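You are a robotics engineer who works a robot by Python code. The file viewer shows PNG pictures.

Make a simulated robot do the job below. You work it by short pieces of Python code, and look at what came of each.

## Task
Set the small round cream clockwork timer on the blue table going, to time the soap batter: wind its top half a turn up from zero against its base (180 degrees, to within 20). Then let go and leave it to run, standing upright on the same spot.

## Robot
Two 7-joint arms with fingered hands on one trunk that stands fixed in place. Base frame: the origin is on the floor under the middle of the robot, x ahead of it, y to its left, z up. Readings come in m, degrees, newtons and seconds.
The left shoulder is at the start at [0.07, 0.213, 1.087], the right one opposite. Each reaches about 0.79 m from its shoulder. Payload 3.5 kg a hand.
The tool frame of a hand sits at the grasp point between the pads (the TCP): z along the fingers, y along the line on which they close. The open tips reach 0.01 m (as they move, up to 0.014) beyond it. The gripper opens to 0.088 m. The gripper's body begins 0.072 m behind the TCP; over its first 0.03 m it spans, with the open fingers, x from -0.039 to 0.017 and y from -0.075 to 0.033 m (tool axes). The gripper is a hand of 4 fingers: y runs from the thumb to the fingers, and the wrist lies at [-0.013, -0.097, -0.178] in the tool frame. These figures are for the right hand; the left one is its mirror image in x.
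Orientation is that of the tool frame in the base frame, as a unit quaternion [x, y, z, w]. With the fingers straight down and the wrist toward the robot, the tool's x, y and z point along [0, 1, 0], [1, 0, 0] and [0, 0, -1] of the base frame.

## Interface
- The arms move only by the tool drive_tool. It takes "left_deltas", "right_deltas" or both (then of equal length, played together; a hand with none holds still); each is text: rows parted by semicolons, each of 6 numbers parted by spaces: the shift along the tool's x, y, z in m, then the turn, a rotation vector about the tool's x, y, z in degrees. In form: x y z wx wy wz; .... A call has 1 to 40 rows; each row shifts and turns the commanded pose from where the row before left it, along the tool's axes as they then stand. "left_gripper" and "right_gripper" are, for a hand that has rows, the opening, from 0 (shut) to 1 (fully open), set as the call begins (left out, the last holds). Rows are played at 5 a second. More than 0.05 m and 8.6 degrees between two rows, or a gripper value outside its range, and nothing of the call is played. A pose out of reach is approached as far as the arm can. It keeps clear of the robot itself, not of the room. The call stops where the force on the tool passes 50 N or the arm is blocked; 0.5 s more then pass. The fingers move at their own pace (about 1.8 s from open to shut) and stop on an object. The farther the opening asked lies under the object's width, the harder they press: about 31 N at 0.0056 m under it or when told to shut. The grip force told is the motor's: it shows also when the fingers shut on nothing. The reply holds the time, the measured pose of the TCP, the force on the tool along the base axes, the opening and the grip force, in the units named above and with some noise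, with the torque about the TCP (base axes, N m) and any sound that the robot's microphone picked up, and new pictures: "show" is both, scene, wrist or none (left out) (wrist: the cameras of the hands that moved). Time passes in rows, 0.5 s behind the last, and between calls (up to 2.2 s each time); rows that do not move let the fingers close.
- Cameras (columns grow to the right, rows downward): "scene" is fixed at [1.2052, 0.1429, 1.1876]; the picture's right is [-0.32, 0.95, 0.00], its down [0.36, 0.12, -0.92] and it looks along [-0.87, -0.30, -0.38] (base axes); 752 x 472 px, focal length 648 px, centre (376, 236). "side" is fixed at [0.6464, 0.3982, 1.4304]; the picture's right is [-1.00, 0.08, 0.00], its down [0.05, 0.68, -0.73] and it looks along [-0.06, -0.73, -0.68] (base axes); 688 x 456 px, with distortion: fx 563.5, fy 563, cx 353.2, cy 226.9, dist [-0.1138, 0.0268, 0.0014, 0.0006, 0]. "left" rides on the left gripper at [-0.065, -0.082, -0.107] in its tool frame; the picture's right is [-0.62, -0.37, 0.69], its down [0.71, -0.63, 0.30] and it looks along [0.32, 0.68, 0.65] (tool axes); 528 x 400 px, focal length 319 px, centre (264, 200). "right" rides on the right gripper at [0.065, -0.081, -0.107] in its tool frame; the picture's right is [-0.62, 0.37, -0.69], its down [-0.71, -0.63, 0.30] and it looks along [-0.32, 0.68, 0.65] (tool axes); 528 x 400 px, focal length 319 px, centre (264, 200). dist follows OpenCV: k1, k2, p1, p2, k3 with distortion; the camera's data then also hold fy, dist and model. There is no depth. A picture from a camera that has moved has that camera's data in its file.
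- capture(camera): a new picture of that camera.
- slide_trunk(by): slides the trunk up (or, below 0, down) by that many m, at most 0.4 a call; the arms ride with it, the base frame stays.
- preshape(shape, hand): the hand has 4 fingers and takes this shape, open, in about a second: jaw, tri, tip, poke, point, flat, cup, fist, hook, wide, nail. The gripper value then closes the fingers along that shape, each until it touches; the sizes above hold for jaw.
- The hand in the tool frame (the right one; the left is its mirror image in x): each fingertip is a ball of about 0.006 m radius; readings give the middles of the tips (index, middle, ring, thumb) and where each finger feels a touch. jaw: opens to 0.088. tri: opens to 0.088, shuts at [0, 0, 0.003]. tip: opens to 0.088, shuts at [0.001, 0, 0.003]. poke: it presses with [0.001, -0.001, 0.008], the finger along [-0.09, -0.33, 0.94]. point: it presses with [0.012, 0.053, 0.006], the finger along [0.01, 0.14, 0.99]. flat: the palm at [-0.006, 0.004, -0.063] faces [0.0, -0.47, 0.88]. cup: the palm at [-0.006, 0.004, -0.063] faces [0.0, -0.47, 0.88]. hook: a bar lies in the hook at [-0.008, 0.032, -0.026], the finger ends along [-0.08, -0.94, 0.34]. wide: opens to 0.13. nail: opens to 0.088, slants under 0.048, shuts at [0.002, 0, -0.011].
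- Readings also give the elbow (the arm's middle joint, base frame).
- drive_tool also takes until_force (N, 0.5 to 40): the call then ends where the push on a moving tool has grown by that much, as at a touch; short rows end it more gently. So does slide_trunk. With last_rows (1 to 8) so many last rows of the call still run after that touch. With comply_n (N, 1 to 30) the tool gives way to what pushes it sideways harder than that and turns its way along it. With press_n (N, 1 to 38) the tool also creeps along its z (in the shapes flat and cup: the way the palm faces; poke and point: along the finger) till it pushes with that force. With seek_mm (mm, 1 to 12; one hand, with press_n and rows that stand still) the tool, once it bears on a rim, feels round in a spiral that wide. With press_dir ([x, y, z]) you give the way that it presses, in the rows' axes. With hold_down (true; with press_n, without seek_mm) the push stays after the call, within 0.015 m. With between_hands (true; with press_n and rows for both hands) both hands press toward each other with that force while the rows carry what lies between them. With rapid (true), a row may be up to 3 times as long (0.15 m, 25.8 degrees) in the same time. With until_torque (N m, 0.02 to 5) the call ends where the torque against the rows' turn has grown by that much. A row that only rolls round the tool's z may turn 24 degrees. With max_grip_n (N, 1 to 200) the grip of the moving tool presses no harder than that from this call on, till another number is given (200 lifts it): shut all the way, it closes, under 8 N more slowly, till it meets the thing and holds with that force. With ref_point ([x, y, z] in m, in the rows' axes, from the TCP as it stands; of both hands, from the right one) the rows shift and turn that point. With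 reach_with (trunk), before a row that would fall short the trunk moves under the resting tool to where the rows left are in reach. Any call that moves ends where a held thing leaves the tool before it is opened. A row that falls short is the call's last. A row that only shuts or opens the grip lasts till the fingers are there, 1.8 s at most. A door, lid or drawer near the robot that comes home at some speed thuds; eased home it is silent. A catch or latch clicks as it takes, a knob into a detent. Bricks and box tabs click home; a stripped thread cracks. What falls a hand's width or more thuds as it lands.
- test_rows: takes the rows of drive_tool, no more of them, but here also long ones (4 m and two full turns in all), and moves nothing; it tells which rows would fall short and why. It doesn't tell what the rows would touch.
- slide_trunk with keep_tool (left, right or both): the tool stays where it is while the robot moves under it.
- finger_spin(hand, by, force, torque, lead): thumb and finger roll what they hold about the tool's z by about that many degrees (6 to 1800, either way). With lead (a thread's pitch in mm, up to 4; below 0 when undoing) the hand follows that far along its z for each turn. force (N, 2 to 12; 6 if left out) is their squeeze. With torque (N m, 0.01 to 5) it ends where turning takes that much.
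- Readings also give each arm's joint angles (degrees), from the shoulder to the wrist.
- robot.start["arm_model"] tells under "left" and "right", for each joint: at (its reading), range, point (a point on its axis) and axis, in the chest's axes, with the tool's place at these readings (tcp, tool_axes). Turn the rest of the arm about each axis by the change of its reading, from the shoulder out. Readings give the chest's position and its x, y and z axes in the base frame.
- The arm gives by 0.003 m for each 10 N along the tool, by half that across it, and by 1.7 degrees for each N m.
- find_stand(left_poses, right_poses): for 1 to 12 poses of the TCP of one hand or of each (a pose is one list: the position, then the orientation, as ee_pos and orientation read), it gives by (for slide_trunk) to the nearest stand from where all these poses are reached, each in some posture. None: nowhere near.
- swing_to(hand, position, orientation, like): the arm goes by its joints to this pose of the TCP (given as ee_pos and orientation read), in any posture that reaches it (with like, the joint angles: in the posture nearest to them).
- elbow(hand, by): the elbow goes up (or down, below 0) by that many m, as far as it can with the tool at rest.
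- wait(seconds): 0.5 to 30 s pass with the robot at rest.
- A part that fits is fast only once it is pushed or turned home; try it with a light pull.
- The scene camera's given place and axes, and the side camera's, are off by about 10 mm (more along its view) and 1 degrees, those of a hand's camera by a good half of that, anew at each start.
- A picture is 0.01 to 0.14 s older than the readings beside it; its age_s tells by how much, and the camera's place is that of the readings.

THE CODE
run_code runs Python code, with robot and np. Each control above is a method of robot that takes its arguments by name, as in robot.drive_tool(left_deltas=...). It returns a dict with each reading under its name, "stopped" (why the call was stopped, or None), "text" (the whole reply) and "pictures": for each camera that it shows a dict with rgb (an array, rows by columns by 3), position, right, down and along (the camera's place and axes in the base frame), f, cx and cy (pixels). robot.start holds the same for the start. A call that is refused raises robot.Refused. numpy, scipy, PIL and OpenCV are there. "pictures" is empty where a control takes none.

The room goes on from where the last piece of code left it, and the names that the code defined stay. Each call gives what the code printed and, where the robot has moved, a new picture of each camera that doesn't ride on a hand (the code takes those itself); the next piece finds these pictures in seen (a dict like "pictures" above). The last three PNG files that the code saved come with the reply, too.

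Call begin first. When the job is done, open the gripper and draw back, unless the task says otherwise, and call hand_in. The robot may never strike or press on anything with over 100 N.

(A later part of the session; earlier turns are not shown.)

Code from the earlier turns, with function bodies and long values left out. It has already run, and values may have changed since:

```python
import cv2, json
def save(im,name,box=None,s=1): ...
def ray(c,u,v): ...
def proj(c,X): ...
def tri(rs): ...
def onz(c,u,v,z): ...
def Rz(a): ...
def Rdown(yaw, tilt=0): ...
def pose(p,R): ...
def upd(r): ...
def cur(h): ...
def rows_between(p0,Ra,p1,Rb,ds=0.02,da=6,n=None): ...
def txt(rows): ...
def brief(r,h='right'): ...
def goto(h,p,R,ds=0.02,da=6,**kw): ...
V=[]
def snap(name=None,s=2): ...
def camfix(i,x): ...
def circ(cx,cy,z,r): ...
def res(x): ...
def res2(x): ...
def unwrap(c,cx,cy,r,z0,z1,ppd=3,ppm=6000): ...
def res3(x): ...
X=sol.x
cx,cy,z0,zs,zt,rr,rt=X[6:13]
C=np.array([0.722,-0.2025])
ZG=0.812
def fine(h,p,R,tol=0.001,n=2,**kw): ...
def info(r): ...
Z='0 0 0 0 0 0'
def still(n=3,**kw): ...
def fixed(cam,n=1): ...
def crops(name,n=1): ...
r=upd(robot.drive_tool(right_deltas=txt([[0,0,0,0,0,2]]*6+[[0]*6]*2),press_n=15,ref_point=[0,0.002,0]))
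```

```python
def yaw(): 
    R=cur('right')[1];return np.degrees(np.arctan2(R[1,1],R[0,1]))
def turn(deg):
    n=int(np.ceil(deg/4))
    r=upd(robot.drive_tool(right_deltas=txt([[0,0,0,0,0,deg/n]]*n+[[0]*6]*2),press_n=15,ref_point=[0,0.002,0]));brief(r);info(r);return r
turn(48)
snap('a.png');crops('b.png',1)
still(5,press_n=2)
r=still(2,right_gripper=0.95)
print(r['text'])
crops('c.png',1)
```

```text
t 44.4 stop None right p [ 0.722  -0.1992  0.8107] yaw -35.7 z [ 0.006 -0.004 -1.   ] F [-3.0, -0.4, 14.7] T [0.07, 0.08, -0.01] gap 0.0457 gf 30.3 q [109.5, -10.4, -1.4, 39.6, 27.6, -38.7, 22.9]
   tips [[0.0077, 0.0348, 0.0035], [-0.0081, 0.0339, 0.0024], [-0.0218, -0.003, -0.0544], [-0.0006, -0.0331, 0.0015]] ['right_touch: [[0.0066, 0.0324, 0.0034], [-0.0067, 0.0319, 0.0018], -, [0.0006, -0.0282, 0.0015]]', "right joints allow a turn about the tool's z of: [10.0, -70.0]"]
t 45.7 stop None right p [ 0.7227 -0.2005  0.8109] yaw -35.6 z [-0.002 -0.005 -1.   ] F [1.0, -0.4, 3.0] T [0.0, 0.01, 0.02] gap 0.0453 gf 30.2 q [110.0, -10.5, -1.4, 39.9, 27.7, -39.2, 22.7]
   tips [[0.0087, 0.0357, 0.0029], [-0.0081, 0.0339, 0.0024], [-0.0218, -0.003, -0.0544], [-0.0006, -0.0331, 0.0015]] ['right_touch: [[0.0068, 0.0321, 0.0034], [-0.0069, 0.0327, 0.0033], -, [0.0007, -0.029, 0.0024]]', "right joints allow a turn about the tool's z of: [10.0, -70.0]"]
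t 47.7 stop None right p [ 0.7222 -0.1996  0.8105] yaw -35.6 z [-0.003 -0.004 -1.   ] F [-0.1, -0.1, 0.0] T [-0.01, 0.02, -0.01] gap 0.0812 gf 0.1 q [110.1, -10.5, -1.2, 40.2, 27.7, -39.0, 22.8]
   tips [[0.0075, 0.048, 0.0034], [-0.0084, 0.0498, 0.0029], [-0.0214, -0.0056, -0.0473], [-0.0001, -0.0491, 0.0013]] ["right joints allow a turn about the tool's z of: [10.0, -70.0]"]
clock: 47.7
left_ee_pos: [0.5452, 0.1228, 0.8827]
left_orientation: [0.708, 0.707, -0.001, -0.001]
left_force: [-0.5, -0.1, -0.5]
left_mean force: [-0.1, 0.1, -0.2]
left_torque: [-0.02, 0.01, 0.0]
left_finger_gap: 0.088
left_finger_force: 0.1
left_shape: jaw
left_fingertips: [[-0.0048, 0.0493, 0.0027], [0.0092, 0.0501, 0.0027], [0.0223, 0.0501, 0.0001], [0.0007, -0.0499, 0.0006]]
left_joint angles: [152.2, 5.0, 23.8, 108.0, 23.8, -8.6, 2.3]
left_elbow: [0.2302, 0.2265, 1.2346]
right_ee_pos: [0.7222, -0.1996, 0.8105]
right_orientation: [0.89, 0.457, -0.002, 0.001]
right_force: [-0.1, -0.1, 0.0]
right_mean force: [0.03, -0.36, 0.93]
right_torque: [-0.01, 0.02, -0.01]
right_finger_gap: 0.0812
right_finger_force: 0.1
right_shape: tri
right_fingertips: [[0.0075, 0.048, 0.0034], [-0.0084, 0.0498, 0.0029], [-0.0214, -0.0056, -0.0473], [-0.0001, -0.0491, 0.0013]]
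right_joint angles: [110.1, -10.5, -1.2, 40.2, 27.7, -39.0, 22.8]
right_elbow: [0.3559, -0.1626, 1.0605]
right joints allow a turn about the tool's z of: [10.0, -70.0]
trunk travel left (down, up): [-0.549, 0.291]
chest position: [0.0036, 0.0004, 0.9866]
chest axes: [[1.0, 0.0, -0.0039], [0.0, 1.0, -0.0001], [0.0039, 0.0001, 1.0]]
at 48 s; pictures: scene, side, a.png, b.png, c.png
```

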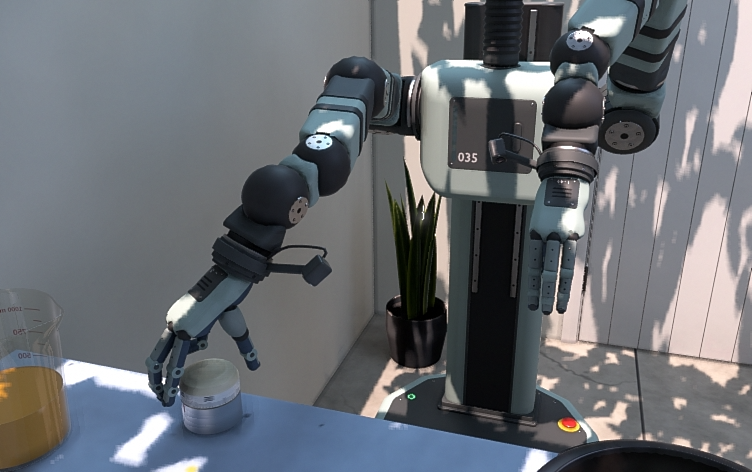

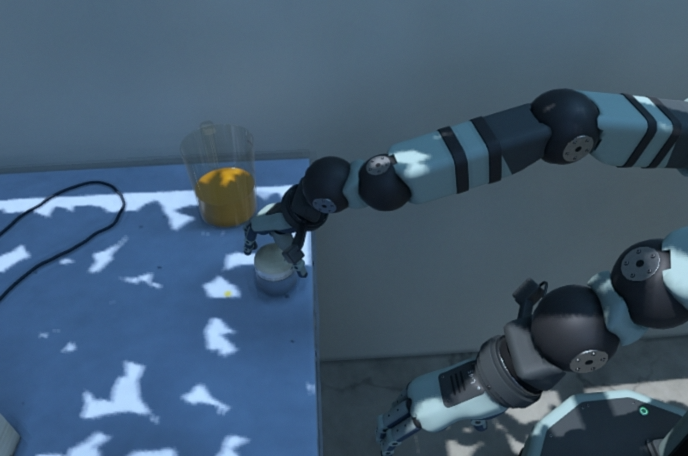

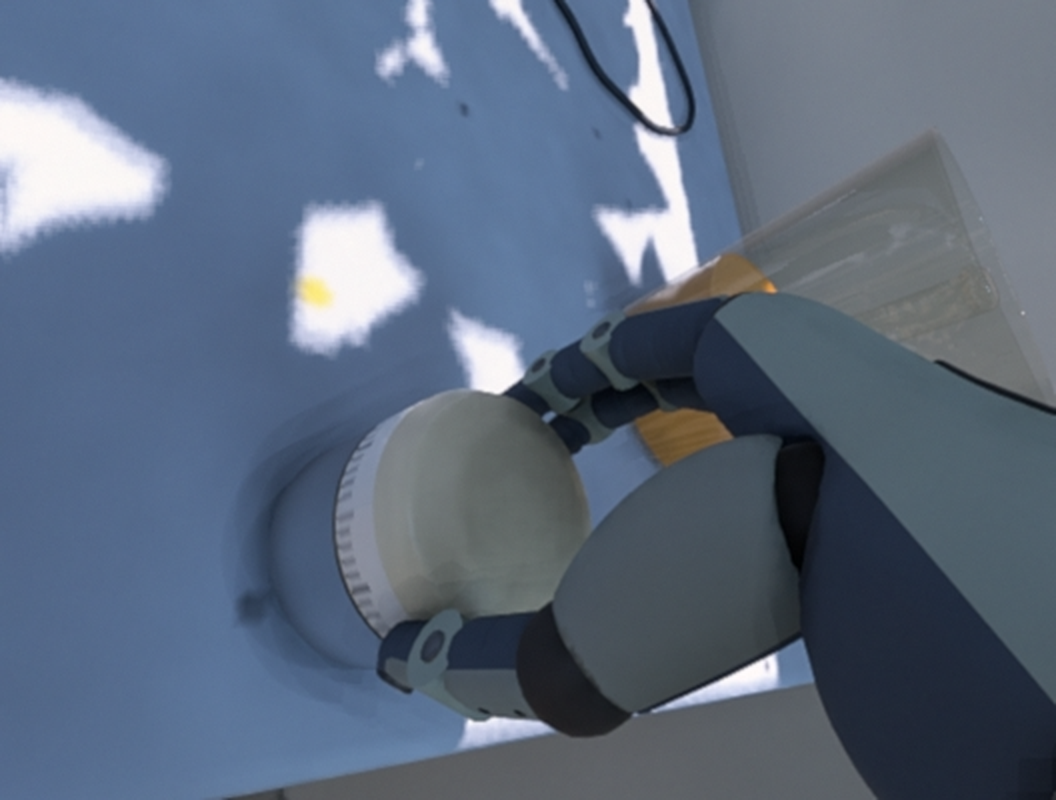

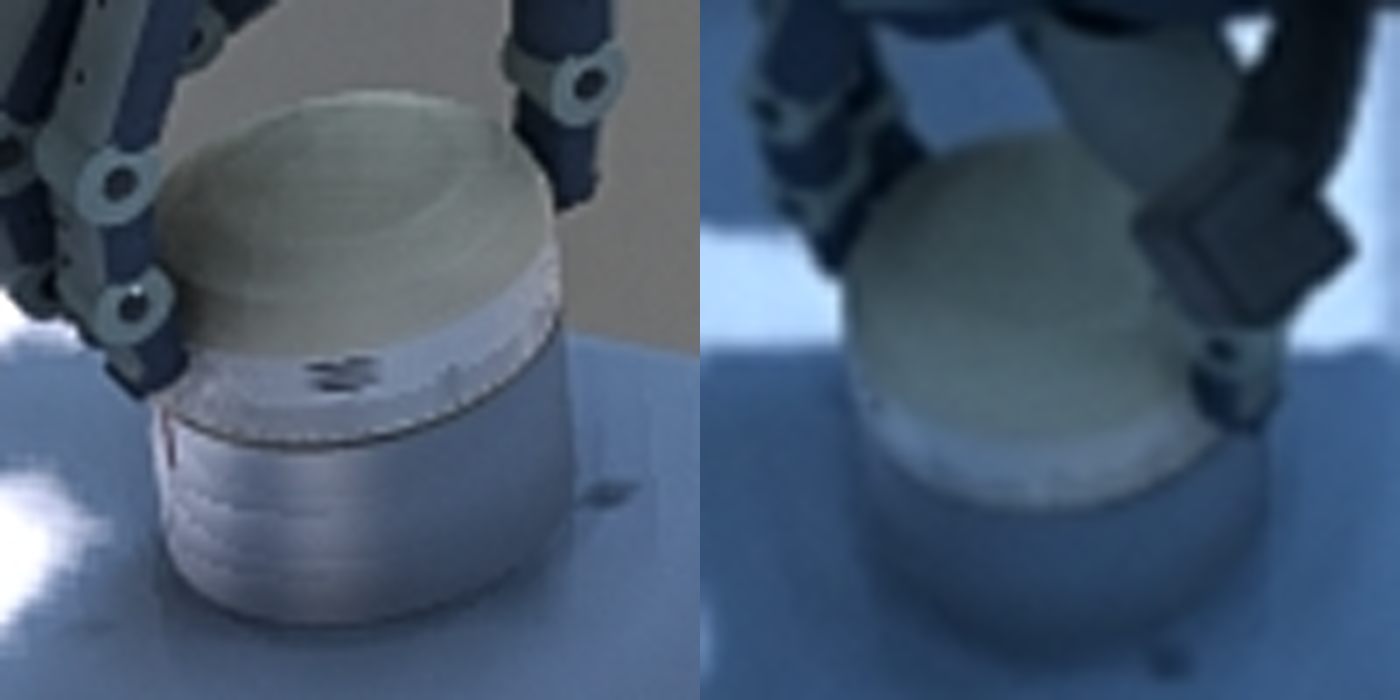

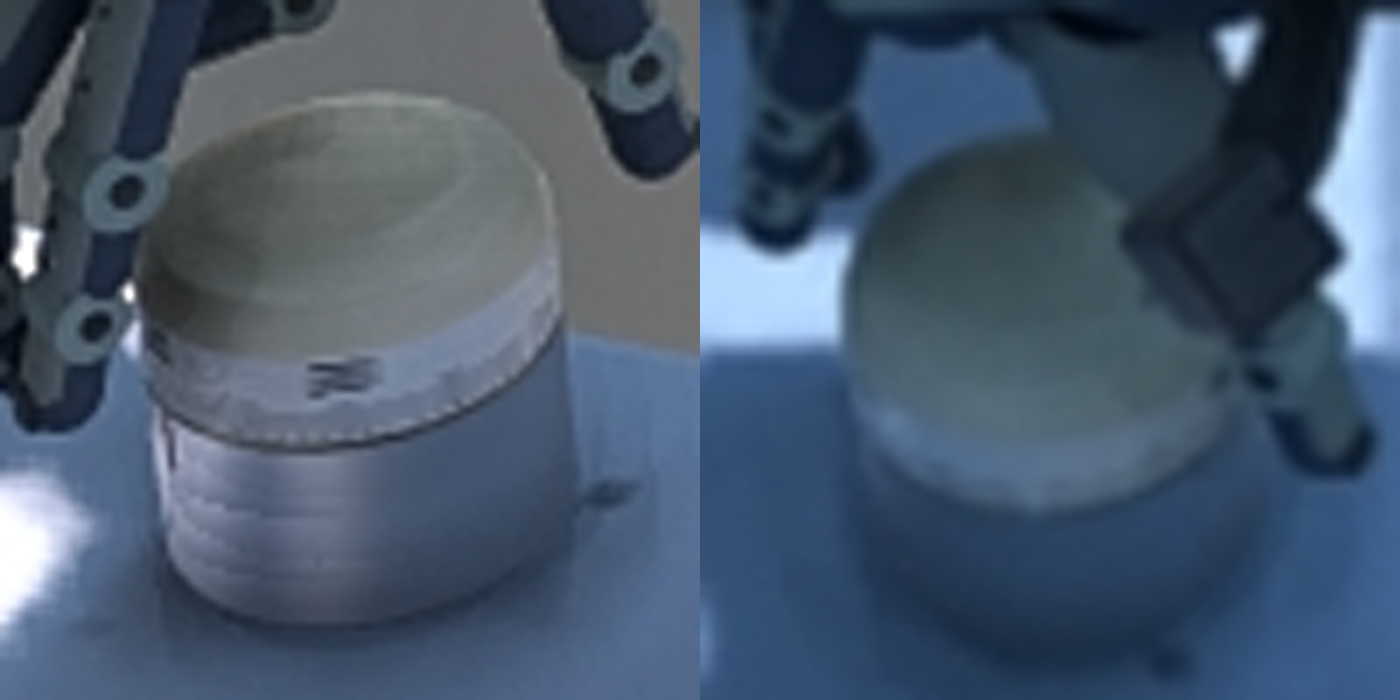

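```python
C=np.array([0.7236,-0.2019])
def stroke(deg,y0=24):
    R=Rdown(y0);p=np.r_[C,ZG]-0.0018*R[:,1]
    fine('right',p,R,tol=0.0015,n=1,da=6)
    still(2,right_gripper=0.0,max_grip_n=6)
    r=still(3,right_gripper=0.0,max_grip_n=30)
    assert 0.04<r['right_finger_gap']<0.062
    still(6,press_n=15)
    a=yaw();turn(deg);b=yaw();print('turned',a-b)
    still(5,press_n=2)
    still(2,right_gripper=0.95)
stroke(61)
snap('a.png');crops('b.png',1)
```

```text
t 50.3 stop None right p [ 0.7213 -0.2044  0.8107] yaw 23.7 z [-0.001  0.003 -1.   ] F [0.8, 0.4, -0.5] T [0.01, 0.0, 0.0] gap 0.0812 gf 0.0 q [112.1, 7.6, 2.1, 43.8, -16.5, -34.4, -17.7]
t 51.0 stop None right p [ 0.7223 -0.2034  0.812 ] yaw 23.9 z [-0.004  0.005 -1.   ] F [-0.2, -0.4, 0.1] T [0.02, -0.01, -0.04] gap 0.0812 gf 0.1 q [111.5, 7.5, 2.5, 42.5, -16.7, -35.4, -17.8]
t 52.9 stop None right p [ 0.722  -0.2036  0.8122] yaw 23.9 z [-0.004  0.005 -1.   ] F [-0.2, 0.3, 0.1] T [-0.02, 0.01, 0.0] gap 0.0628 gf 6.2 q [111.6, 7.6, 2.5, 42.5, -16.7, -35.4, -17.8]
   tips [[0.0077, 0.0414, 0.0052], [-0.0082, 0.0361, 0.0036], [-0.0211, -0.0061, -0.0512], [-0.0001, -0.0317, 0.0025]] ['right_touch: [-, [-0.0067, 0.0333, 0.0032], -, [0.0008, -0.0284, 0.0034]]', "right joints allow a turn about the tool's z of: [70.0, -10.0]"]
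t 53.8 stop None right p [ 0.7221 -0.2037  0.8121] yaw 23.9 z [-0.004  0.005 -1.   ] F [-0.7, -0.2, 0.2] T [-0.01, 0.01, 0.03] gap 0.0502 gf 30.4 q [111.6, 7.6, 2.5, 42.5, -16.7, -35.5, -17.8]
   tips [[0.0071, 0.0382, 0.0044], [-0.0082, 0.0361, 0.0036], [-0.0202, -0.0031, -0.0535], [-0.0005, -0.0311, 0.003]] ['right_touch: [[0.0073, 0.0353, 0.0036], [-0.0067, 0.0347, 0.0025], -, [0.0002, -0.0256, 0.0031]]', "right joints allow a turn about the tool's z of: [70.0, -10.0]"]
t 55.2 stop None right p [ 0.7229 -0.2013  0.8107] yaw 24.1 z [ 0.009  0.003 -1.   ] F [-1.6, -1.8, 15.2] T [-0.04, 0.07, 0.01] gap 0.0507 gf 29.9 q [110.8, 7.5, 2.5, 41.8, -16.6, -34.9, -17.9]
   tips [[0.0065, 0.0368, 0.0054], [-0.0082, 0.0361, 0.0036], [-0.0205, -0.004, -0.0549], [0.0006, -0.0302, 0.0022]] ['right_touch: [[0.0069, 0.0339, 0.0026], [-0.0069, 0.0328, 0.0027], -, [0.0004, -0.0268, 0.0023]]', "right joints allow a turn about the tool's z of: [70.0, -10.0]"]
t 59.0 stop None right p [ 0.7226 -0.1981  0.8115] yaw -36.8 z [ 0.005  0.003 -1.   ] F [-3.0, 0.8, 13.6] T [0.02, 0.03, -0.01] gap 0.0504 gf 30.4 q [108.6, -10.7, -1.4, 37.8, 28.8, -40.0, 23.1]
   tips [[0.0065, 0.0368, 0.0054], [-0.0082, 0.0361, 0.0036], [-0.0205, -0.004, -0.0549], [0.0017, -0.0297, 0.0019]] ['right_touch: [[0.0073, 0.0336, 0.0031], [-0.0072, 0.0331, 0.0035], -, [0.0005, -0.0269, 0.0014]]', "right joints allow a turn about the tool's z of: [10.0, -70.0]"]
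turned 60.849989074889734
t 60.3 stop None right p [ 0.7218 -0.1973  0.8113] yaw -36.8 z [-0.002  0.004 -1.   ] F [-0.5, 0.3, -0.2] T [0.02, 0.03, 0.02] gap 0.0504 gf 30.1 q [109.5, -10.8, -1.1, 38.7, 28.9, -40.0, 22.9]
   tips [[0.0065, 0.0368, 0.0054], [-0.0082, 0.0361, 0.0036], [-0.0205, -0.004, -0.0549], [0.0006, -0.0295, 0.002]] ['right_touch: [[0.007, 0.0337, 0.0024], [-0.0066, 0.0331, 0.0027], -, [-0.0002, -0.0271, 0.0025]]', "right joints allow a turn about the tool's z of: [10.0, -70.0]"]
t 62.1 stop None right p [ 0.7239 -0.1983  0.8111] yaw -36.9 z [ 0.001  0.003 -1.   ] F [0.0, 0.7, 0.4] T [0.0, 0.01, -0.02] gap 0.0801 gf 0.1 q [109.5, -10.7, -1.1, 38.9, 29.0, -39.9, 23.0]
   tips [[0.0076, 0.0486, 0.0034], [-0.0073, 0.0482, 0.0031], [-0.021, -0.006, -0.0473], [-0.0006, -0.0476, 0.0025]] ["right joints allow a turn about the tool's z of: [10.0, -70.0]"]
at 62 s; pictures: scene, side, a.png, b.png
```

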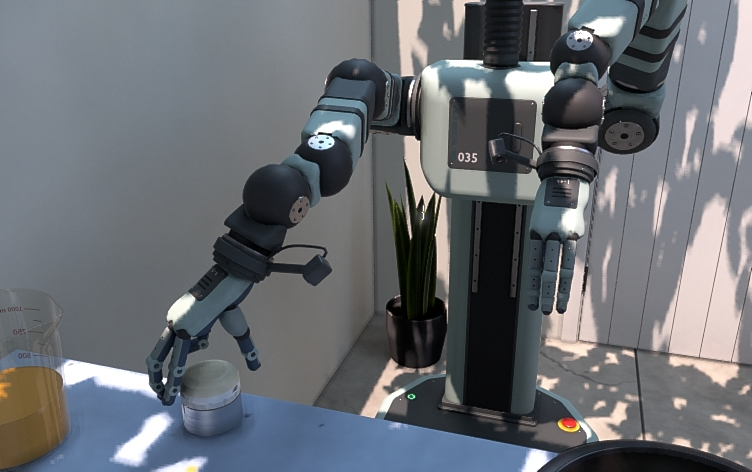

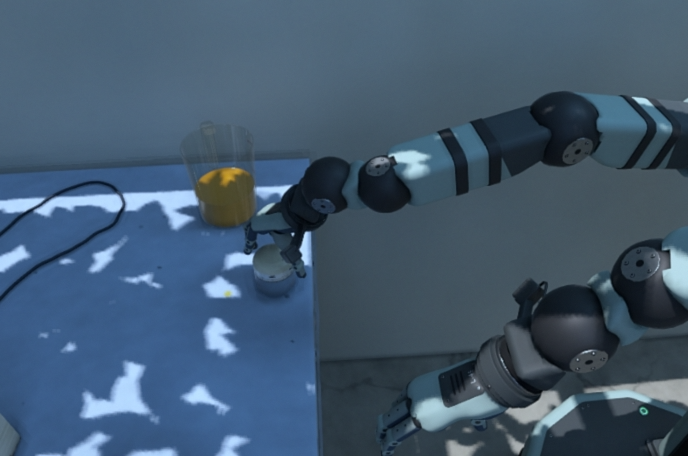

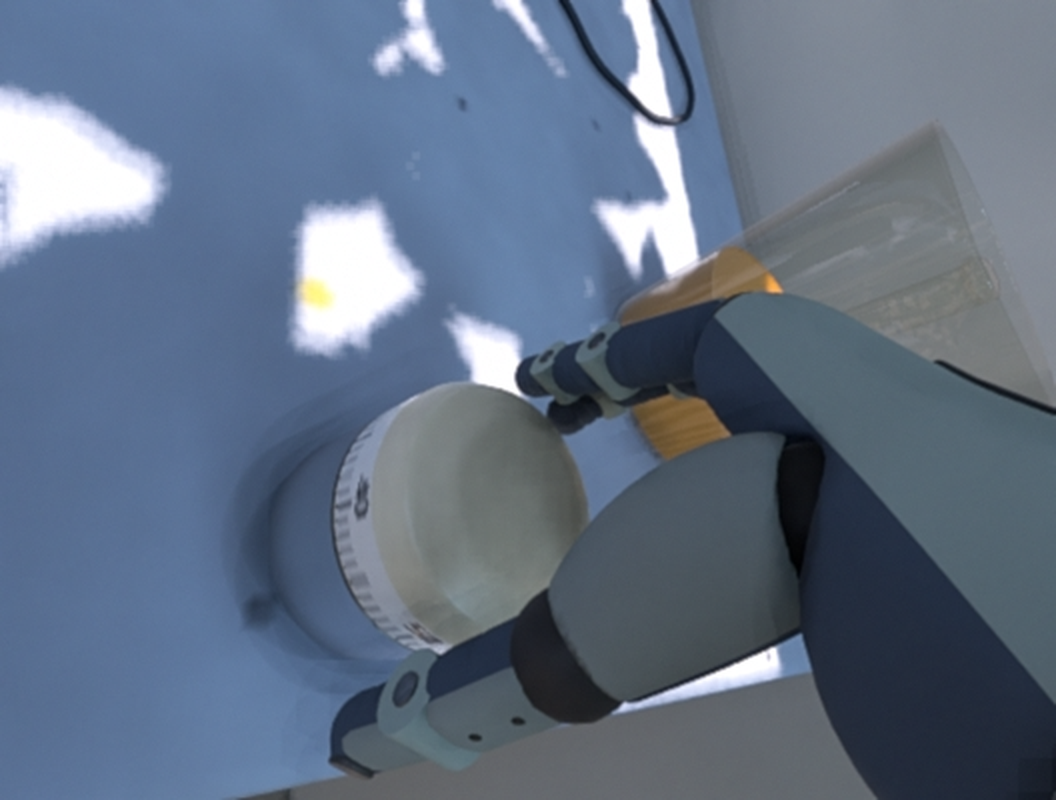

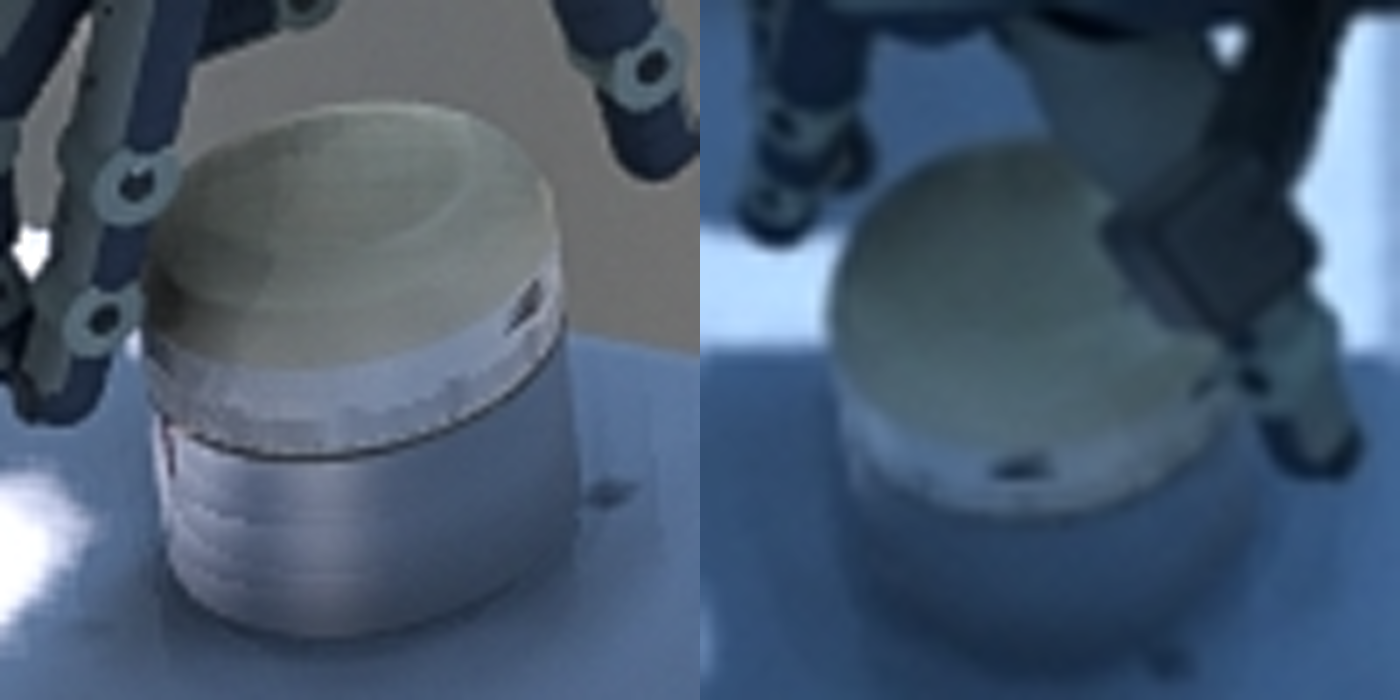

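```python
C=np.array([0.725,-0.2000])
R=Rdown(25);p=np.r_[C,ZG]-0.0018*R[:,1]
fine('right',p,R,tol=0.0015,n=1,da=6)
still(5,right_gripper=0.0,max_grip_n=6)
r=still(3,right_gripper=0.0,max_grip_n=30)
assert 0.04<r['right_finger_gap']<0.062
still(6,press_n=15)
a=yaw();turn(62);b=yaw();print('turned',a-b)
still(5,press_n=2)
still(2,right_gripper=1.0)
snap('a.png')
p,R=cur('right')
r=goto('right',p+[-0.003,0,0.045],R,ds=0.012)
r=goto('right',[0.66,-0.25,0.87],Rdown(0,15));info(r)
r=goto('right',[0.655,-0.26,0.83],Rdown(0,30));info(r)
still(2)
c=snap('b.png');crops('c.png',2)
```

```text
t 64.7 stop None right p [ 0.7226 -0.2031  0.8108] yaw 25.2 z [-0.003 -0.005 -1.   ] F [0.2, -0.7, -0.3] T [-0.01, 0.01, -0.02] gap 0.0801 gf 0.0 q [111.4, 7.7, 2.7, 42.3, -16.7, -35.8, -19.1]
t 65.2 stop None right p [ 0.7232 -0.1992  0.8125] yaw 24.8 z [ 0.003 -0.002 -1.   ] F [0.1, 0.8, 0.0] T [0.01, -0.01, -0.01] gap 0.0801 gf 0.0 q [111.9, 7.4, 2.7, 43.1, -16.3, -34.9, -18.8]
t 67.6 stop None right p [ 0.7234 -0.199   0.8121] yaw 24.8 z [ 0.003 -0.002 -1.   ] F [0.3, 0.7, -0.7] T [0.02, -0.01, 0.03] gap 0.0564 gf 6.0 q [111.8, 7.4, 2.7, 43.1, -16.3, -34.9, -18.7]
   tips [[0.0088, 0.0345, 0.0027], [-0.008, 0.0367, 0.0034], [-0.0209, -0.0054, -0.0532], [0.0006, -0.0333, 0.0032]] ['right_touch: [[0.0068, 0.0314, 0.0032], [-0.0083, 0.0327, 0.0031], -, [0.0002, -0.0288, 0.003]]', "right joints allow a turn about the tool's z of: [70.0, -10.0]"]
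t 68.5 stop None right p [ 0.7231 -0.1992  0.8121] yaw 24.8 z [ 0.002 -0.004 -1.   ] F [-0.2, 0.8, 0.6] T [0.0, 0.01, 0.02] gap 0.046 gf 29.7 q [111.8, 7.4, 2.7, 43.1, -16.3, -34.9, -18.7]
   tips [[0.0073, 0.0343, 0.003], [-0.0083, 0.0348, 0.0035], [-0.0208, -0.003, -0.0546], [0.001, -0.0323, 0.0035]] ['right_touch: [[0.0066, 0.0302, 0.0024], [-0.0085, 0.0319, 0.0027], -, [-0.0003, -0.0284, 0.0036]]', "right joints allow a turn about the tool's z of: [70.0, -10.0]"]
t 70.0 stop None right p [ 0.7235 -0.1984  0.8108] yaw 24.5 z [ 0.011  0.002 -1.   ] F [-2.1, -2.0, 15.5] T [-0.05, 0.15, -0.01] gap 0.0454 gf 30.6 q [110.8, 7.5, 3.0, 42.0, -16.3, -34.7, -18.8]
   tips [[0.007, 0.0329, 0.0035], [-0.0073, 0.0338, 0.0031], [-0.0208, -0.003, -0.0546], [-0.0004, -0.0329, 0.0021]] ['right_touch: [[0.0069, 0.0309, 0.0031], [-0.0086, 0.0311, 0.0031], -, [0.0001, -0.029, 0.0032]]', "right joints allow a turn about the tool's z of: [70.0, -10.0]"]
t 73.8 stop None right p [ 0.7244 -0.1975  0.8104] yaw -37.2 z [ 0.014  0.003 -1.   ] F [2.4, -1.2, 13.7] T [0.01, 0.08, 0.03] gap 0.0454 gf 29.6 q [108.2, -10.8, -1.0, 36.9, 29.7, -39.8, 22.9]
   tips [[0.0073, 0.0337, 0.0025], [-0.0079, 0.035, 0.0032], [-0.0208, -0.003, -0.0546], [-0.0006, -0.0326, 0.0023]] ['right_touch: [[0.0066, 0.0308, 0.0023], [-0.0084, 0.0322, 0.0029], -, [-0.0006, -0.0294, 0.0014]]', "right joints allow a turn about the tool's z of: [10.0, -80.0]"]
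turned 61.676152761072956
t 75.0 stop None right p [ 0.7237 -0.1968  0.8111] yaw -37.4 z [ 0.006  0.001 -1.   ] F [1.0, -1.5, 2.9] T [0.0, -0.02, -0.02] gap 0.0454 gf 29.7 q [109.3, -10.9, -0.5, 38.4, 30.0, -39.6, 22.8]
   tips [[0.0073, 0.0337, 0.0025], [-0.0079, 0.035, 0.0032], [-0.0208, -0.003, -0.0546], [-0.0006, -0.0326, 0.0023]] ['right_touch: [[0.007, 0.031, 0.0023], [-0.0075, 0.0324, 0.0033], -, [0.0003, -0.0294, 0.0019]]', "right joints allow a turn about the tool's z of: [10.0, -80.0]"]
t 80.9 stop None right p [ 0.7222 -0.1974  0.8096] yaw -37.1 z [ 0.002  0.001 -1.   ] F [-1.1, 0.2, 0.2] T [0.01, -0.02, 0.02] gap 0.081 gf 0.1 q [109.2, -10.9, -0.5, 38.6, 30.0, -39.5, 22.8]
   tips [[0.0074, 0.0499, 0.0022], [-0.0077, 0.0498, 0.0024], [-0.0207, -0.0056, -0.0468], [0.0, -0.0512, 0.0015]] ["right joints allow a turn about the tool's z of: [10.0, -80.0]"]
t 82.8 stop None right p [ 0.7193 -0.1972  0.8553] yaw -37.1 z [ 0.002  0.001 -1.   ] F [-0.2, 0.0, -0.5] T [0.02, 0.02, -0.02] gap 0.081 gf 0.0 q [114.0, -11.1, -0.9, 39.1, 30.3, -43.7, 21.2]
t 85.3 stop None right p [ 0.6604 -0.2484  0.8675] yaw -0.4 z [ 0.263  0.005 -0.965] F [0.4, -0.6, -0.3] T [0.0, -0.02, -0.02] gap 0.081 gf 0.0 q [140.2, 9.4, 0.4, 92.3, 0.1, 4.6, -8.9]
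   tips [[0.0074, 0.0499, 0.0022], [-0.0077, 0.0498, 0.0024], [-0.0207, -0.0056, -0.0468], [0.0, -0.0512, 0.0015]] ["right joints allow a turn about the tool's z of: [110.0, -90.0]"]
t 86.7 stop None right p [ 0.6551 -0.262   0.8307] yaw -0.0 z [ 0.495 -0.003 -0.869] F [-0.5, 0.1, -0.2] T [0.03, 0.0, 0.0] gap 0.081 gf 0.0 q [134.7, 13.2, -1.8, 101.7, -7.8, 33.0, -16.1]
   tips [[0.0074, 0.0499, 0.0022], [-0.0077, 0.0498, 0.0024], [-0.0207, -0.0056, -0.0468], [0.0, -0.0512, 0.0015]] ["right joints allow a turn about the tool's z of: [120.0, -240.0]"]
t 87.4 stop None right p [ 0.6549 -0.2627  0.8301] yaw 0.0 z [ 0.492 -0.003 -0.87 ] F [0.7, -0.4, -0.3] T [-0.01, 0.04, 0.03] gap 0.081 gf 0.0 q [134.8, 13.3, -1.9, 101.6, -8.0, 32.9, -16.1]
   tips [[0.0074, 0.0499, 0.0022], [-0.0077, 0.0498, 0.0024], [-0.0207, -0.0056, -0.0468], [0.0, -0.0512, 0.0015]] ["right joints allow a turn about the tool's z of: [120.0, -240.0]"]
at 90 s; pictures: scene, side, a.png, b.png, c.png
```

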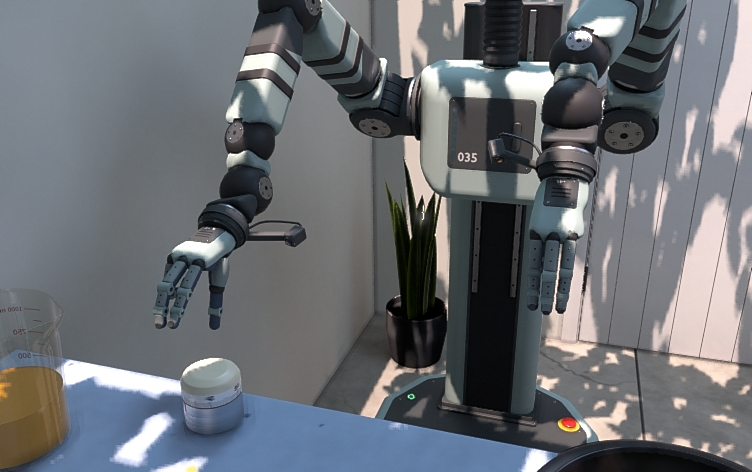

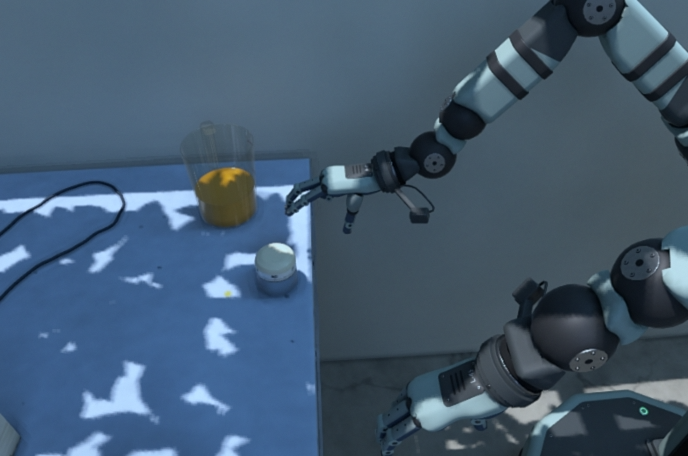

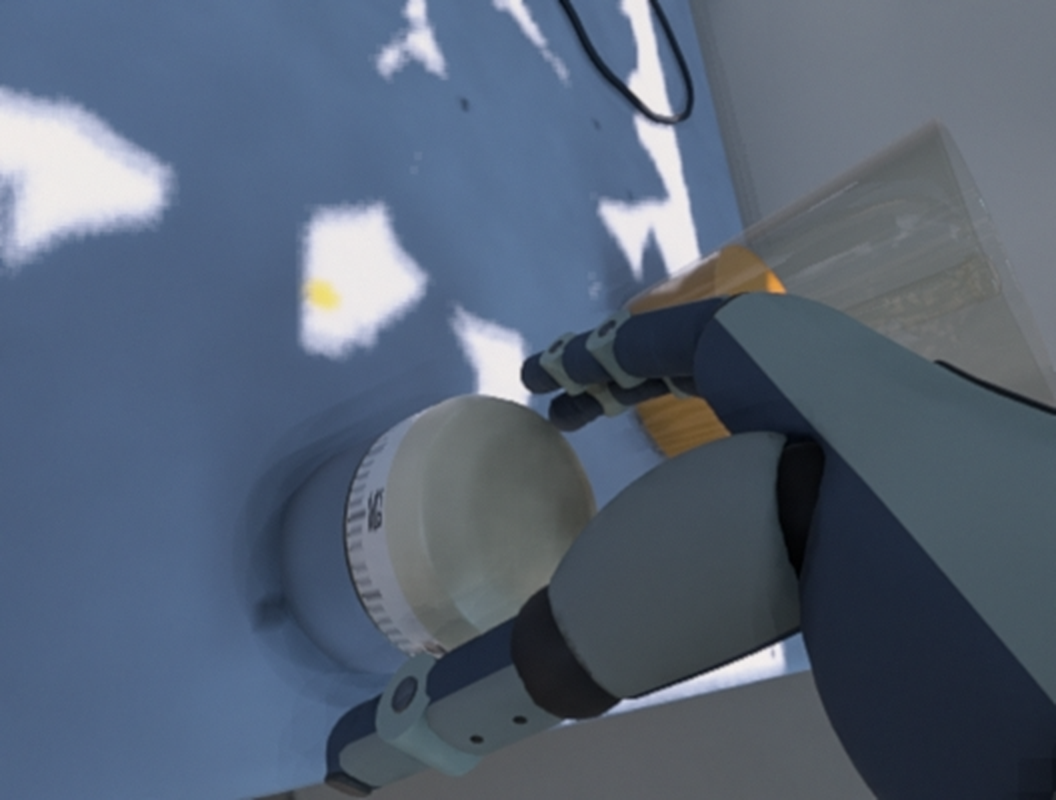

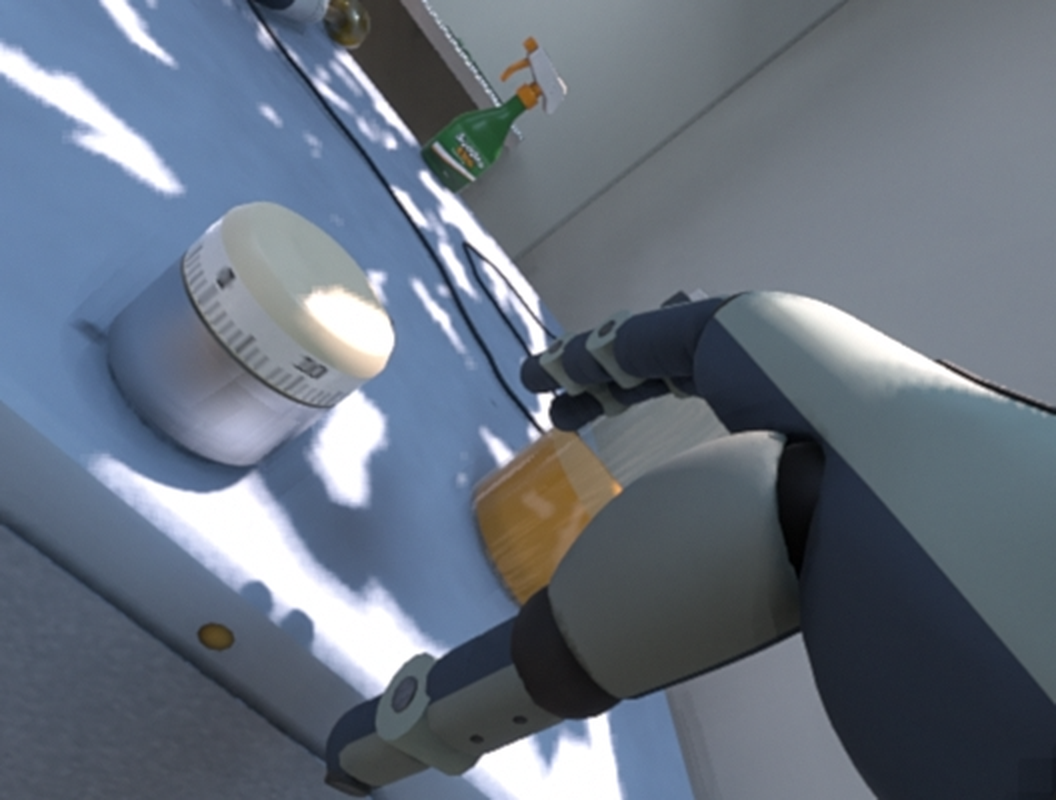

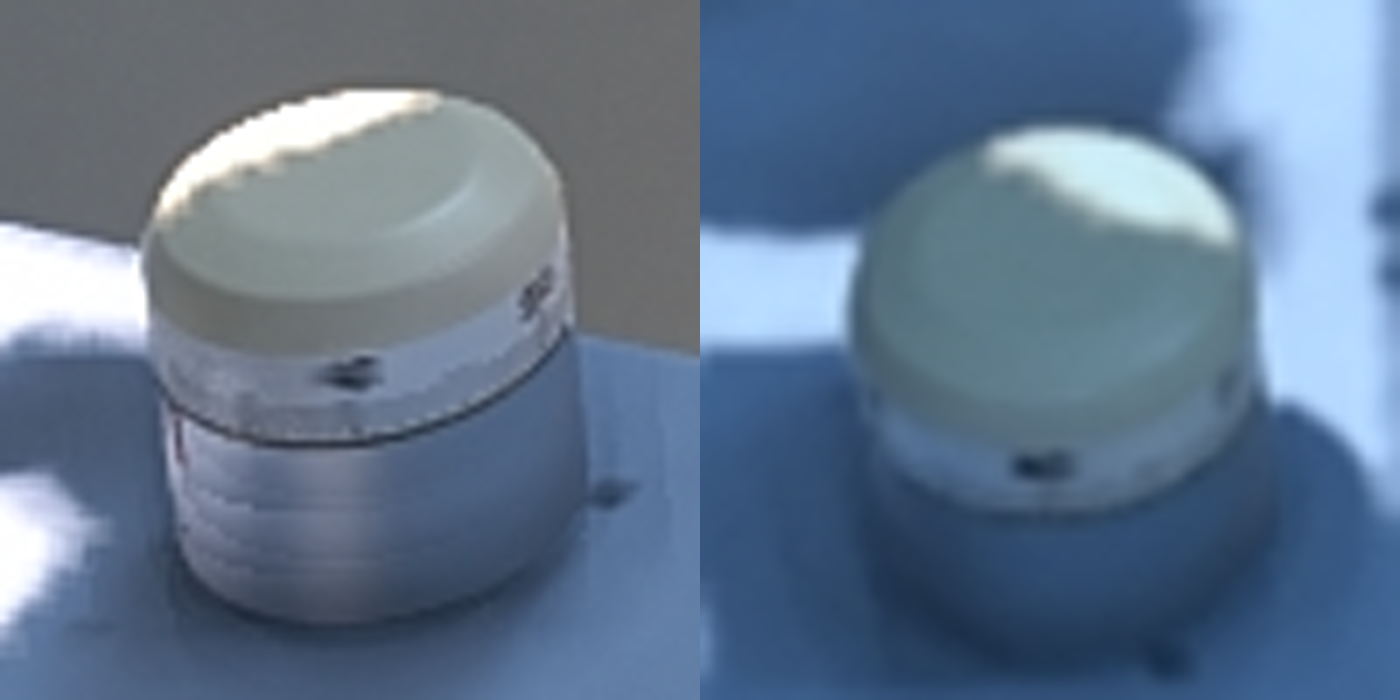

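```python
i=len(V)-1;cN=camfix(i,X)
pts=np.array([(182,268),(190,303),(220,345),(265,385),(320,407)])/2-0.25
def f(x):
    q=proj(cN,circ(x[0],x[1],zs,rr));return [np.linalg.norm(q-uv,axis=1).min() for uv in pts]
best=min(((np.sum(np.square(f([a,b]))),a,b) for a in np.arange(0.715,0.73,0.0005) for b in np.arange(-0.208,-0.193,0.0005)))
print('centre now',best,'before',cx,cy)
save(np.vstack([unwrap(camfix(1,X),cx,cy,rr,zs-0.008,zs+0.016),unwrap(cN,best[1],best[2],rr,zs-0.008,zs+0.016)]),'a.png')
r=goto('right',[0.53,-0.29,0.93],Rdown(0,10),ds=0.025);print(r['text'][-300:])
crops('b.png',1)
```

```text
centre now (np.float64(0.4423663938592346), np.float64(0.7204999999999994), np.float64(-0.19949999999999998)) before 0.7225465398849327 -0.20202233791437832
t 94.1 stop None right p [ 0.529  -0.2881  0.9307] yaw 0.2 z [ 0.179 -0.004 -0.984] F [0.1, -0.2, 0.1] T [0.0, 0.02, 0.01] gap 0.081 gf 0.0 q [167.5, 11.7, -10.4, 117.4, -3.2, -2.0, -15.4]
-10.4, 117.4, -3.2, -2.0, -15.4]
right_elbow: [0.1589, -0.2773, 1.2616]
right joints allow a turn about the tool's z of: [240.0, -220.0]
trunk travel left (down, up): [-0.55, 0.29]
chest position: [0.0035, -0.0014, 0.9865]
chest axes: [[1.0, 0.0, -0.0029], [0.0, 1.0, 0.0005], [0.0029, -0.0005, 1.0]]
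at 95 s; pictures: scene, side, a.png, b.png
```

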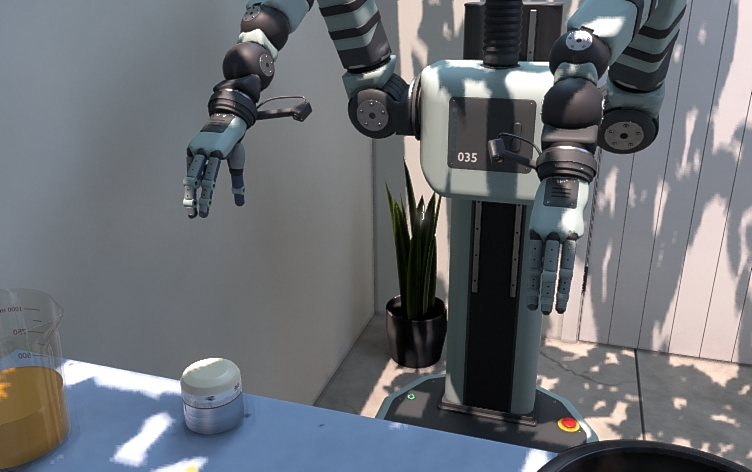

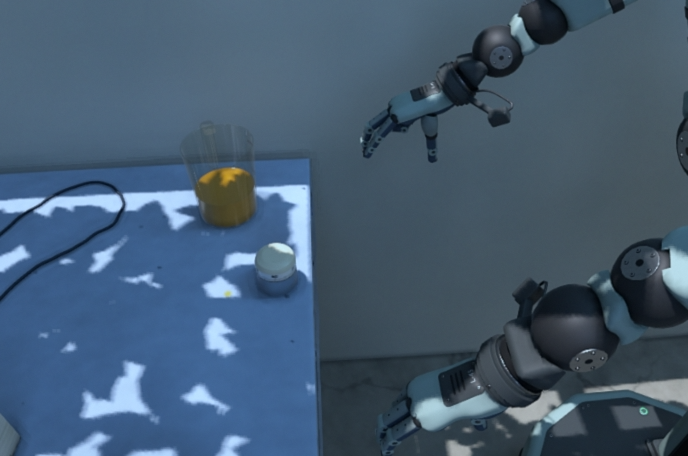

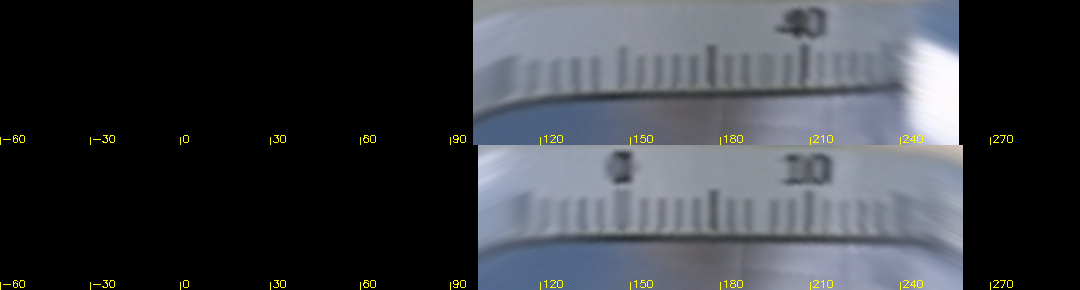

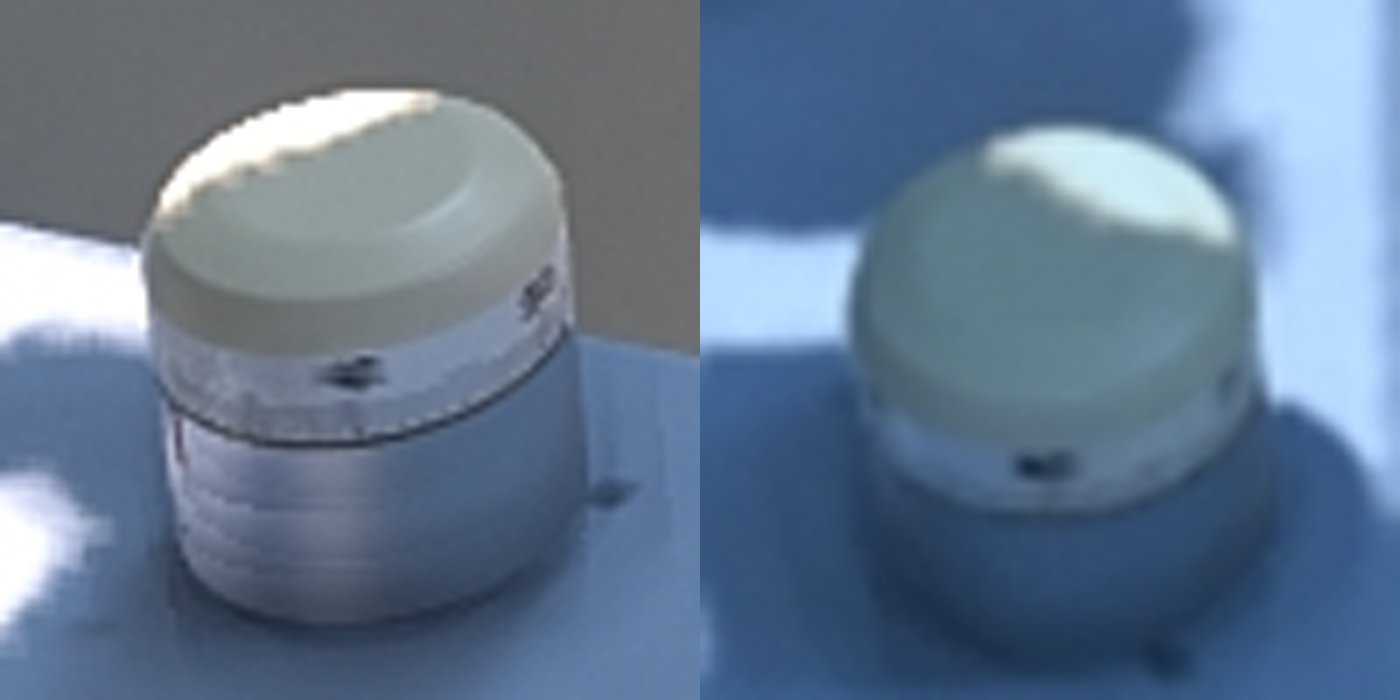

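Request:
hand_in()

```text
Handed in.
```

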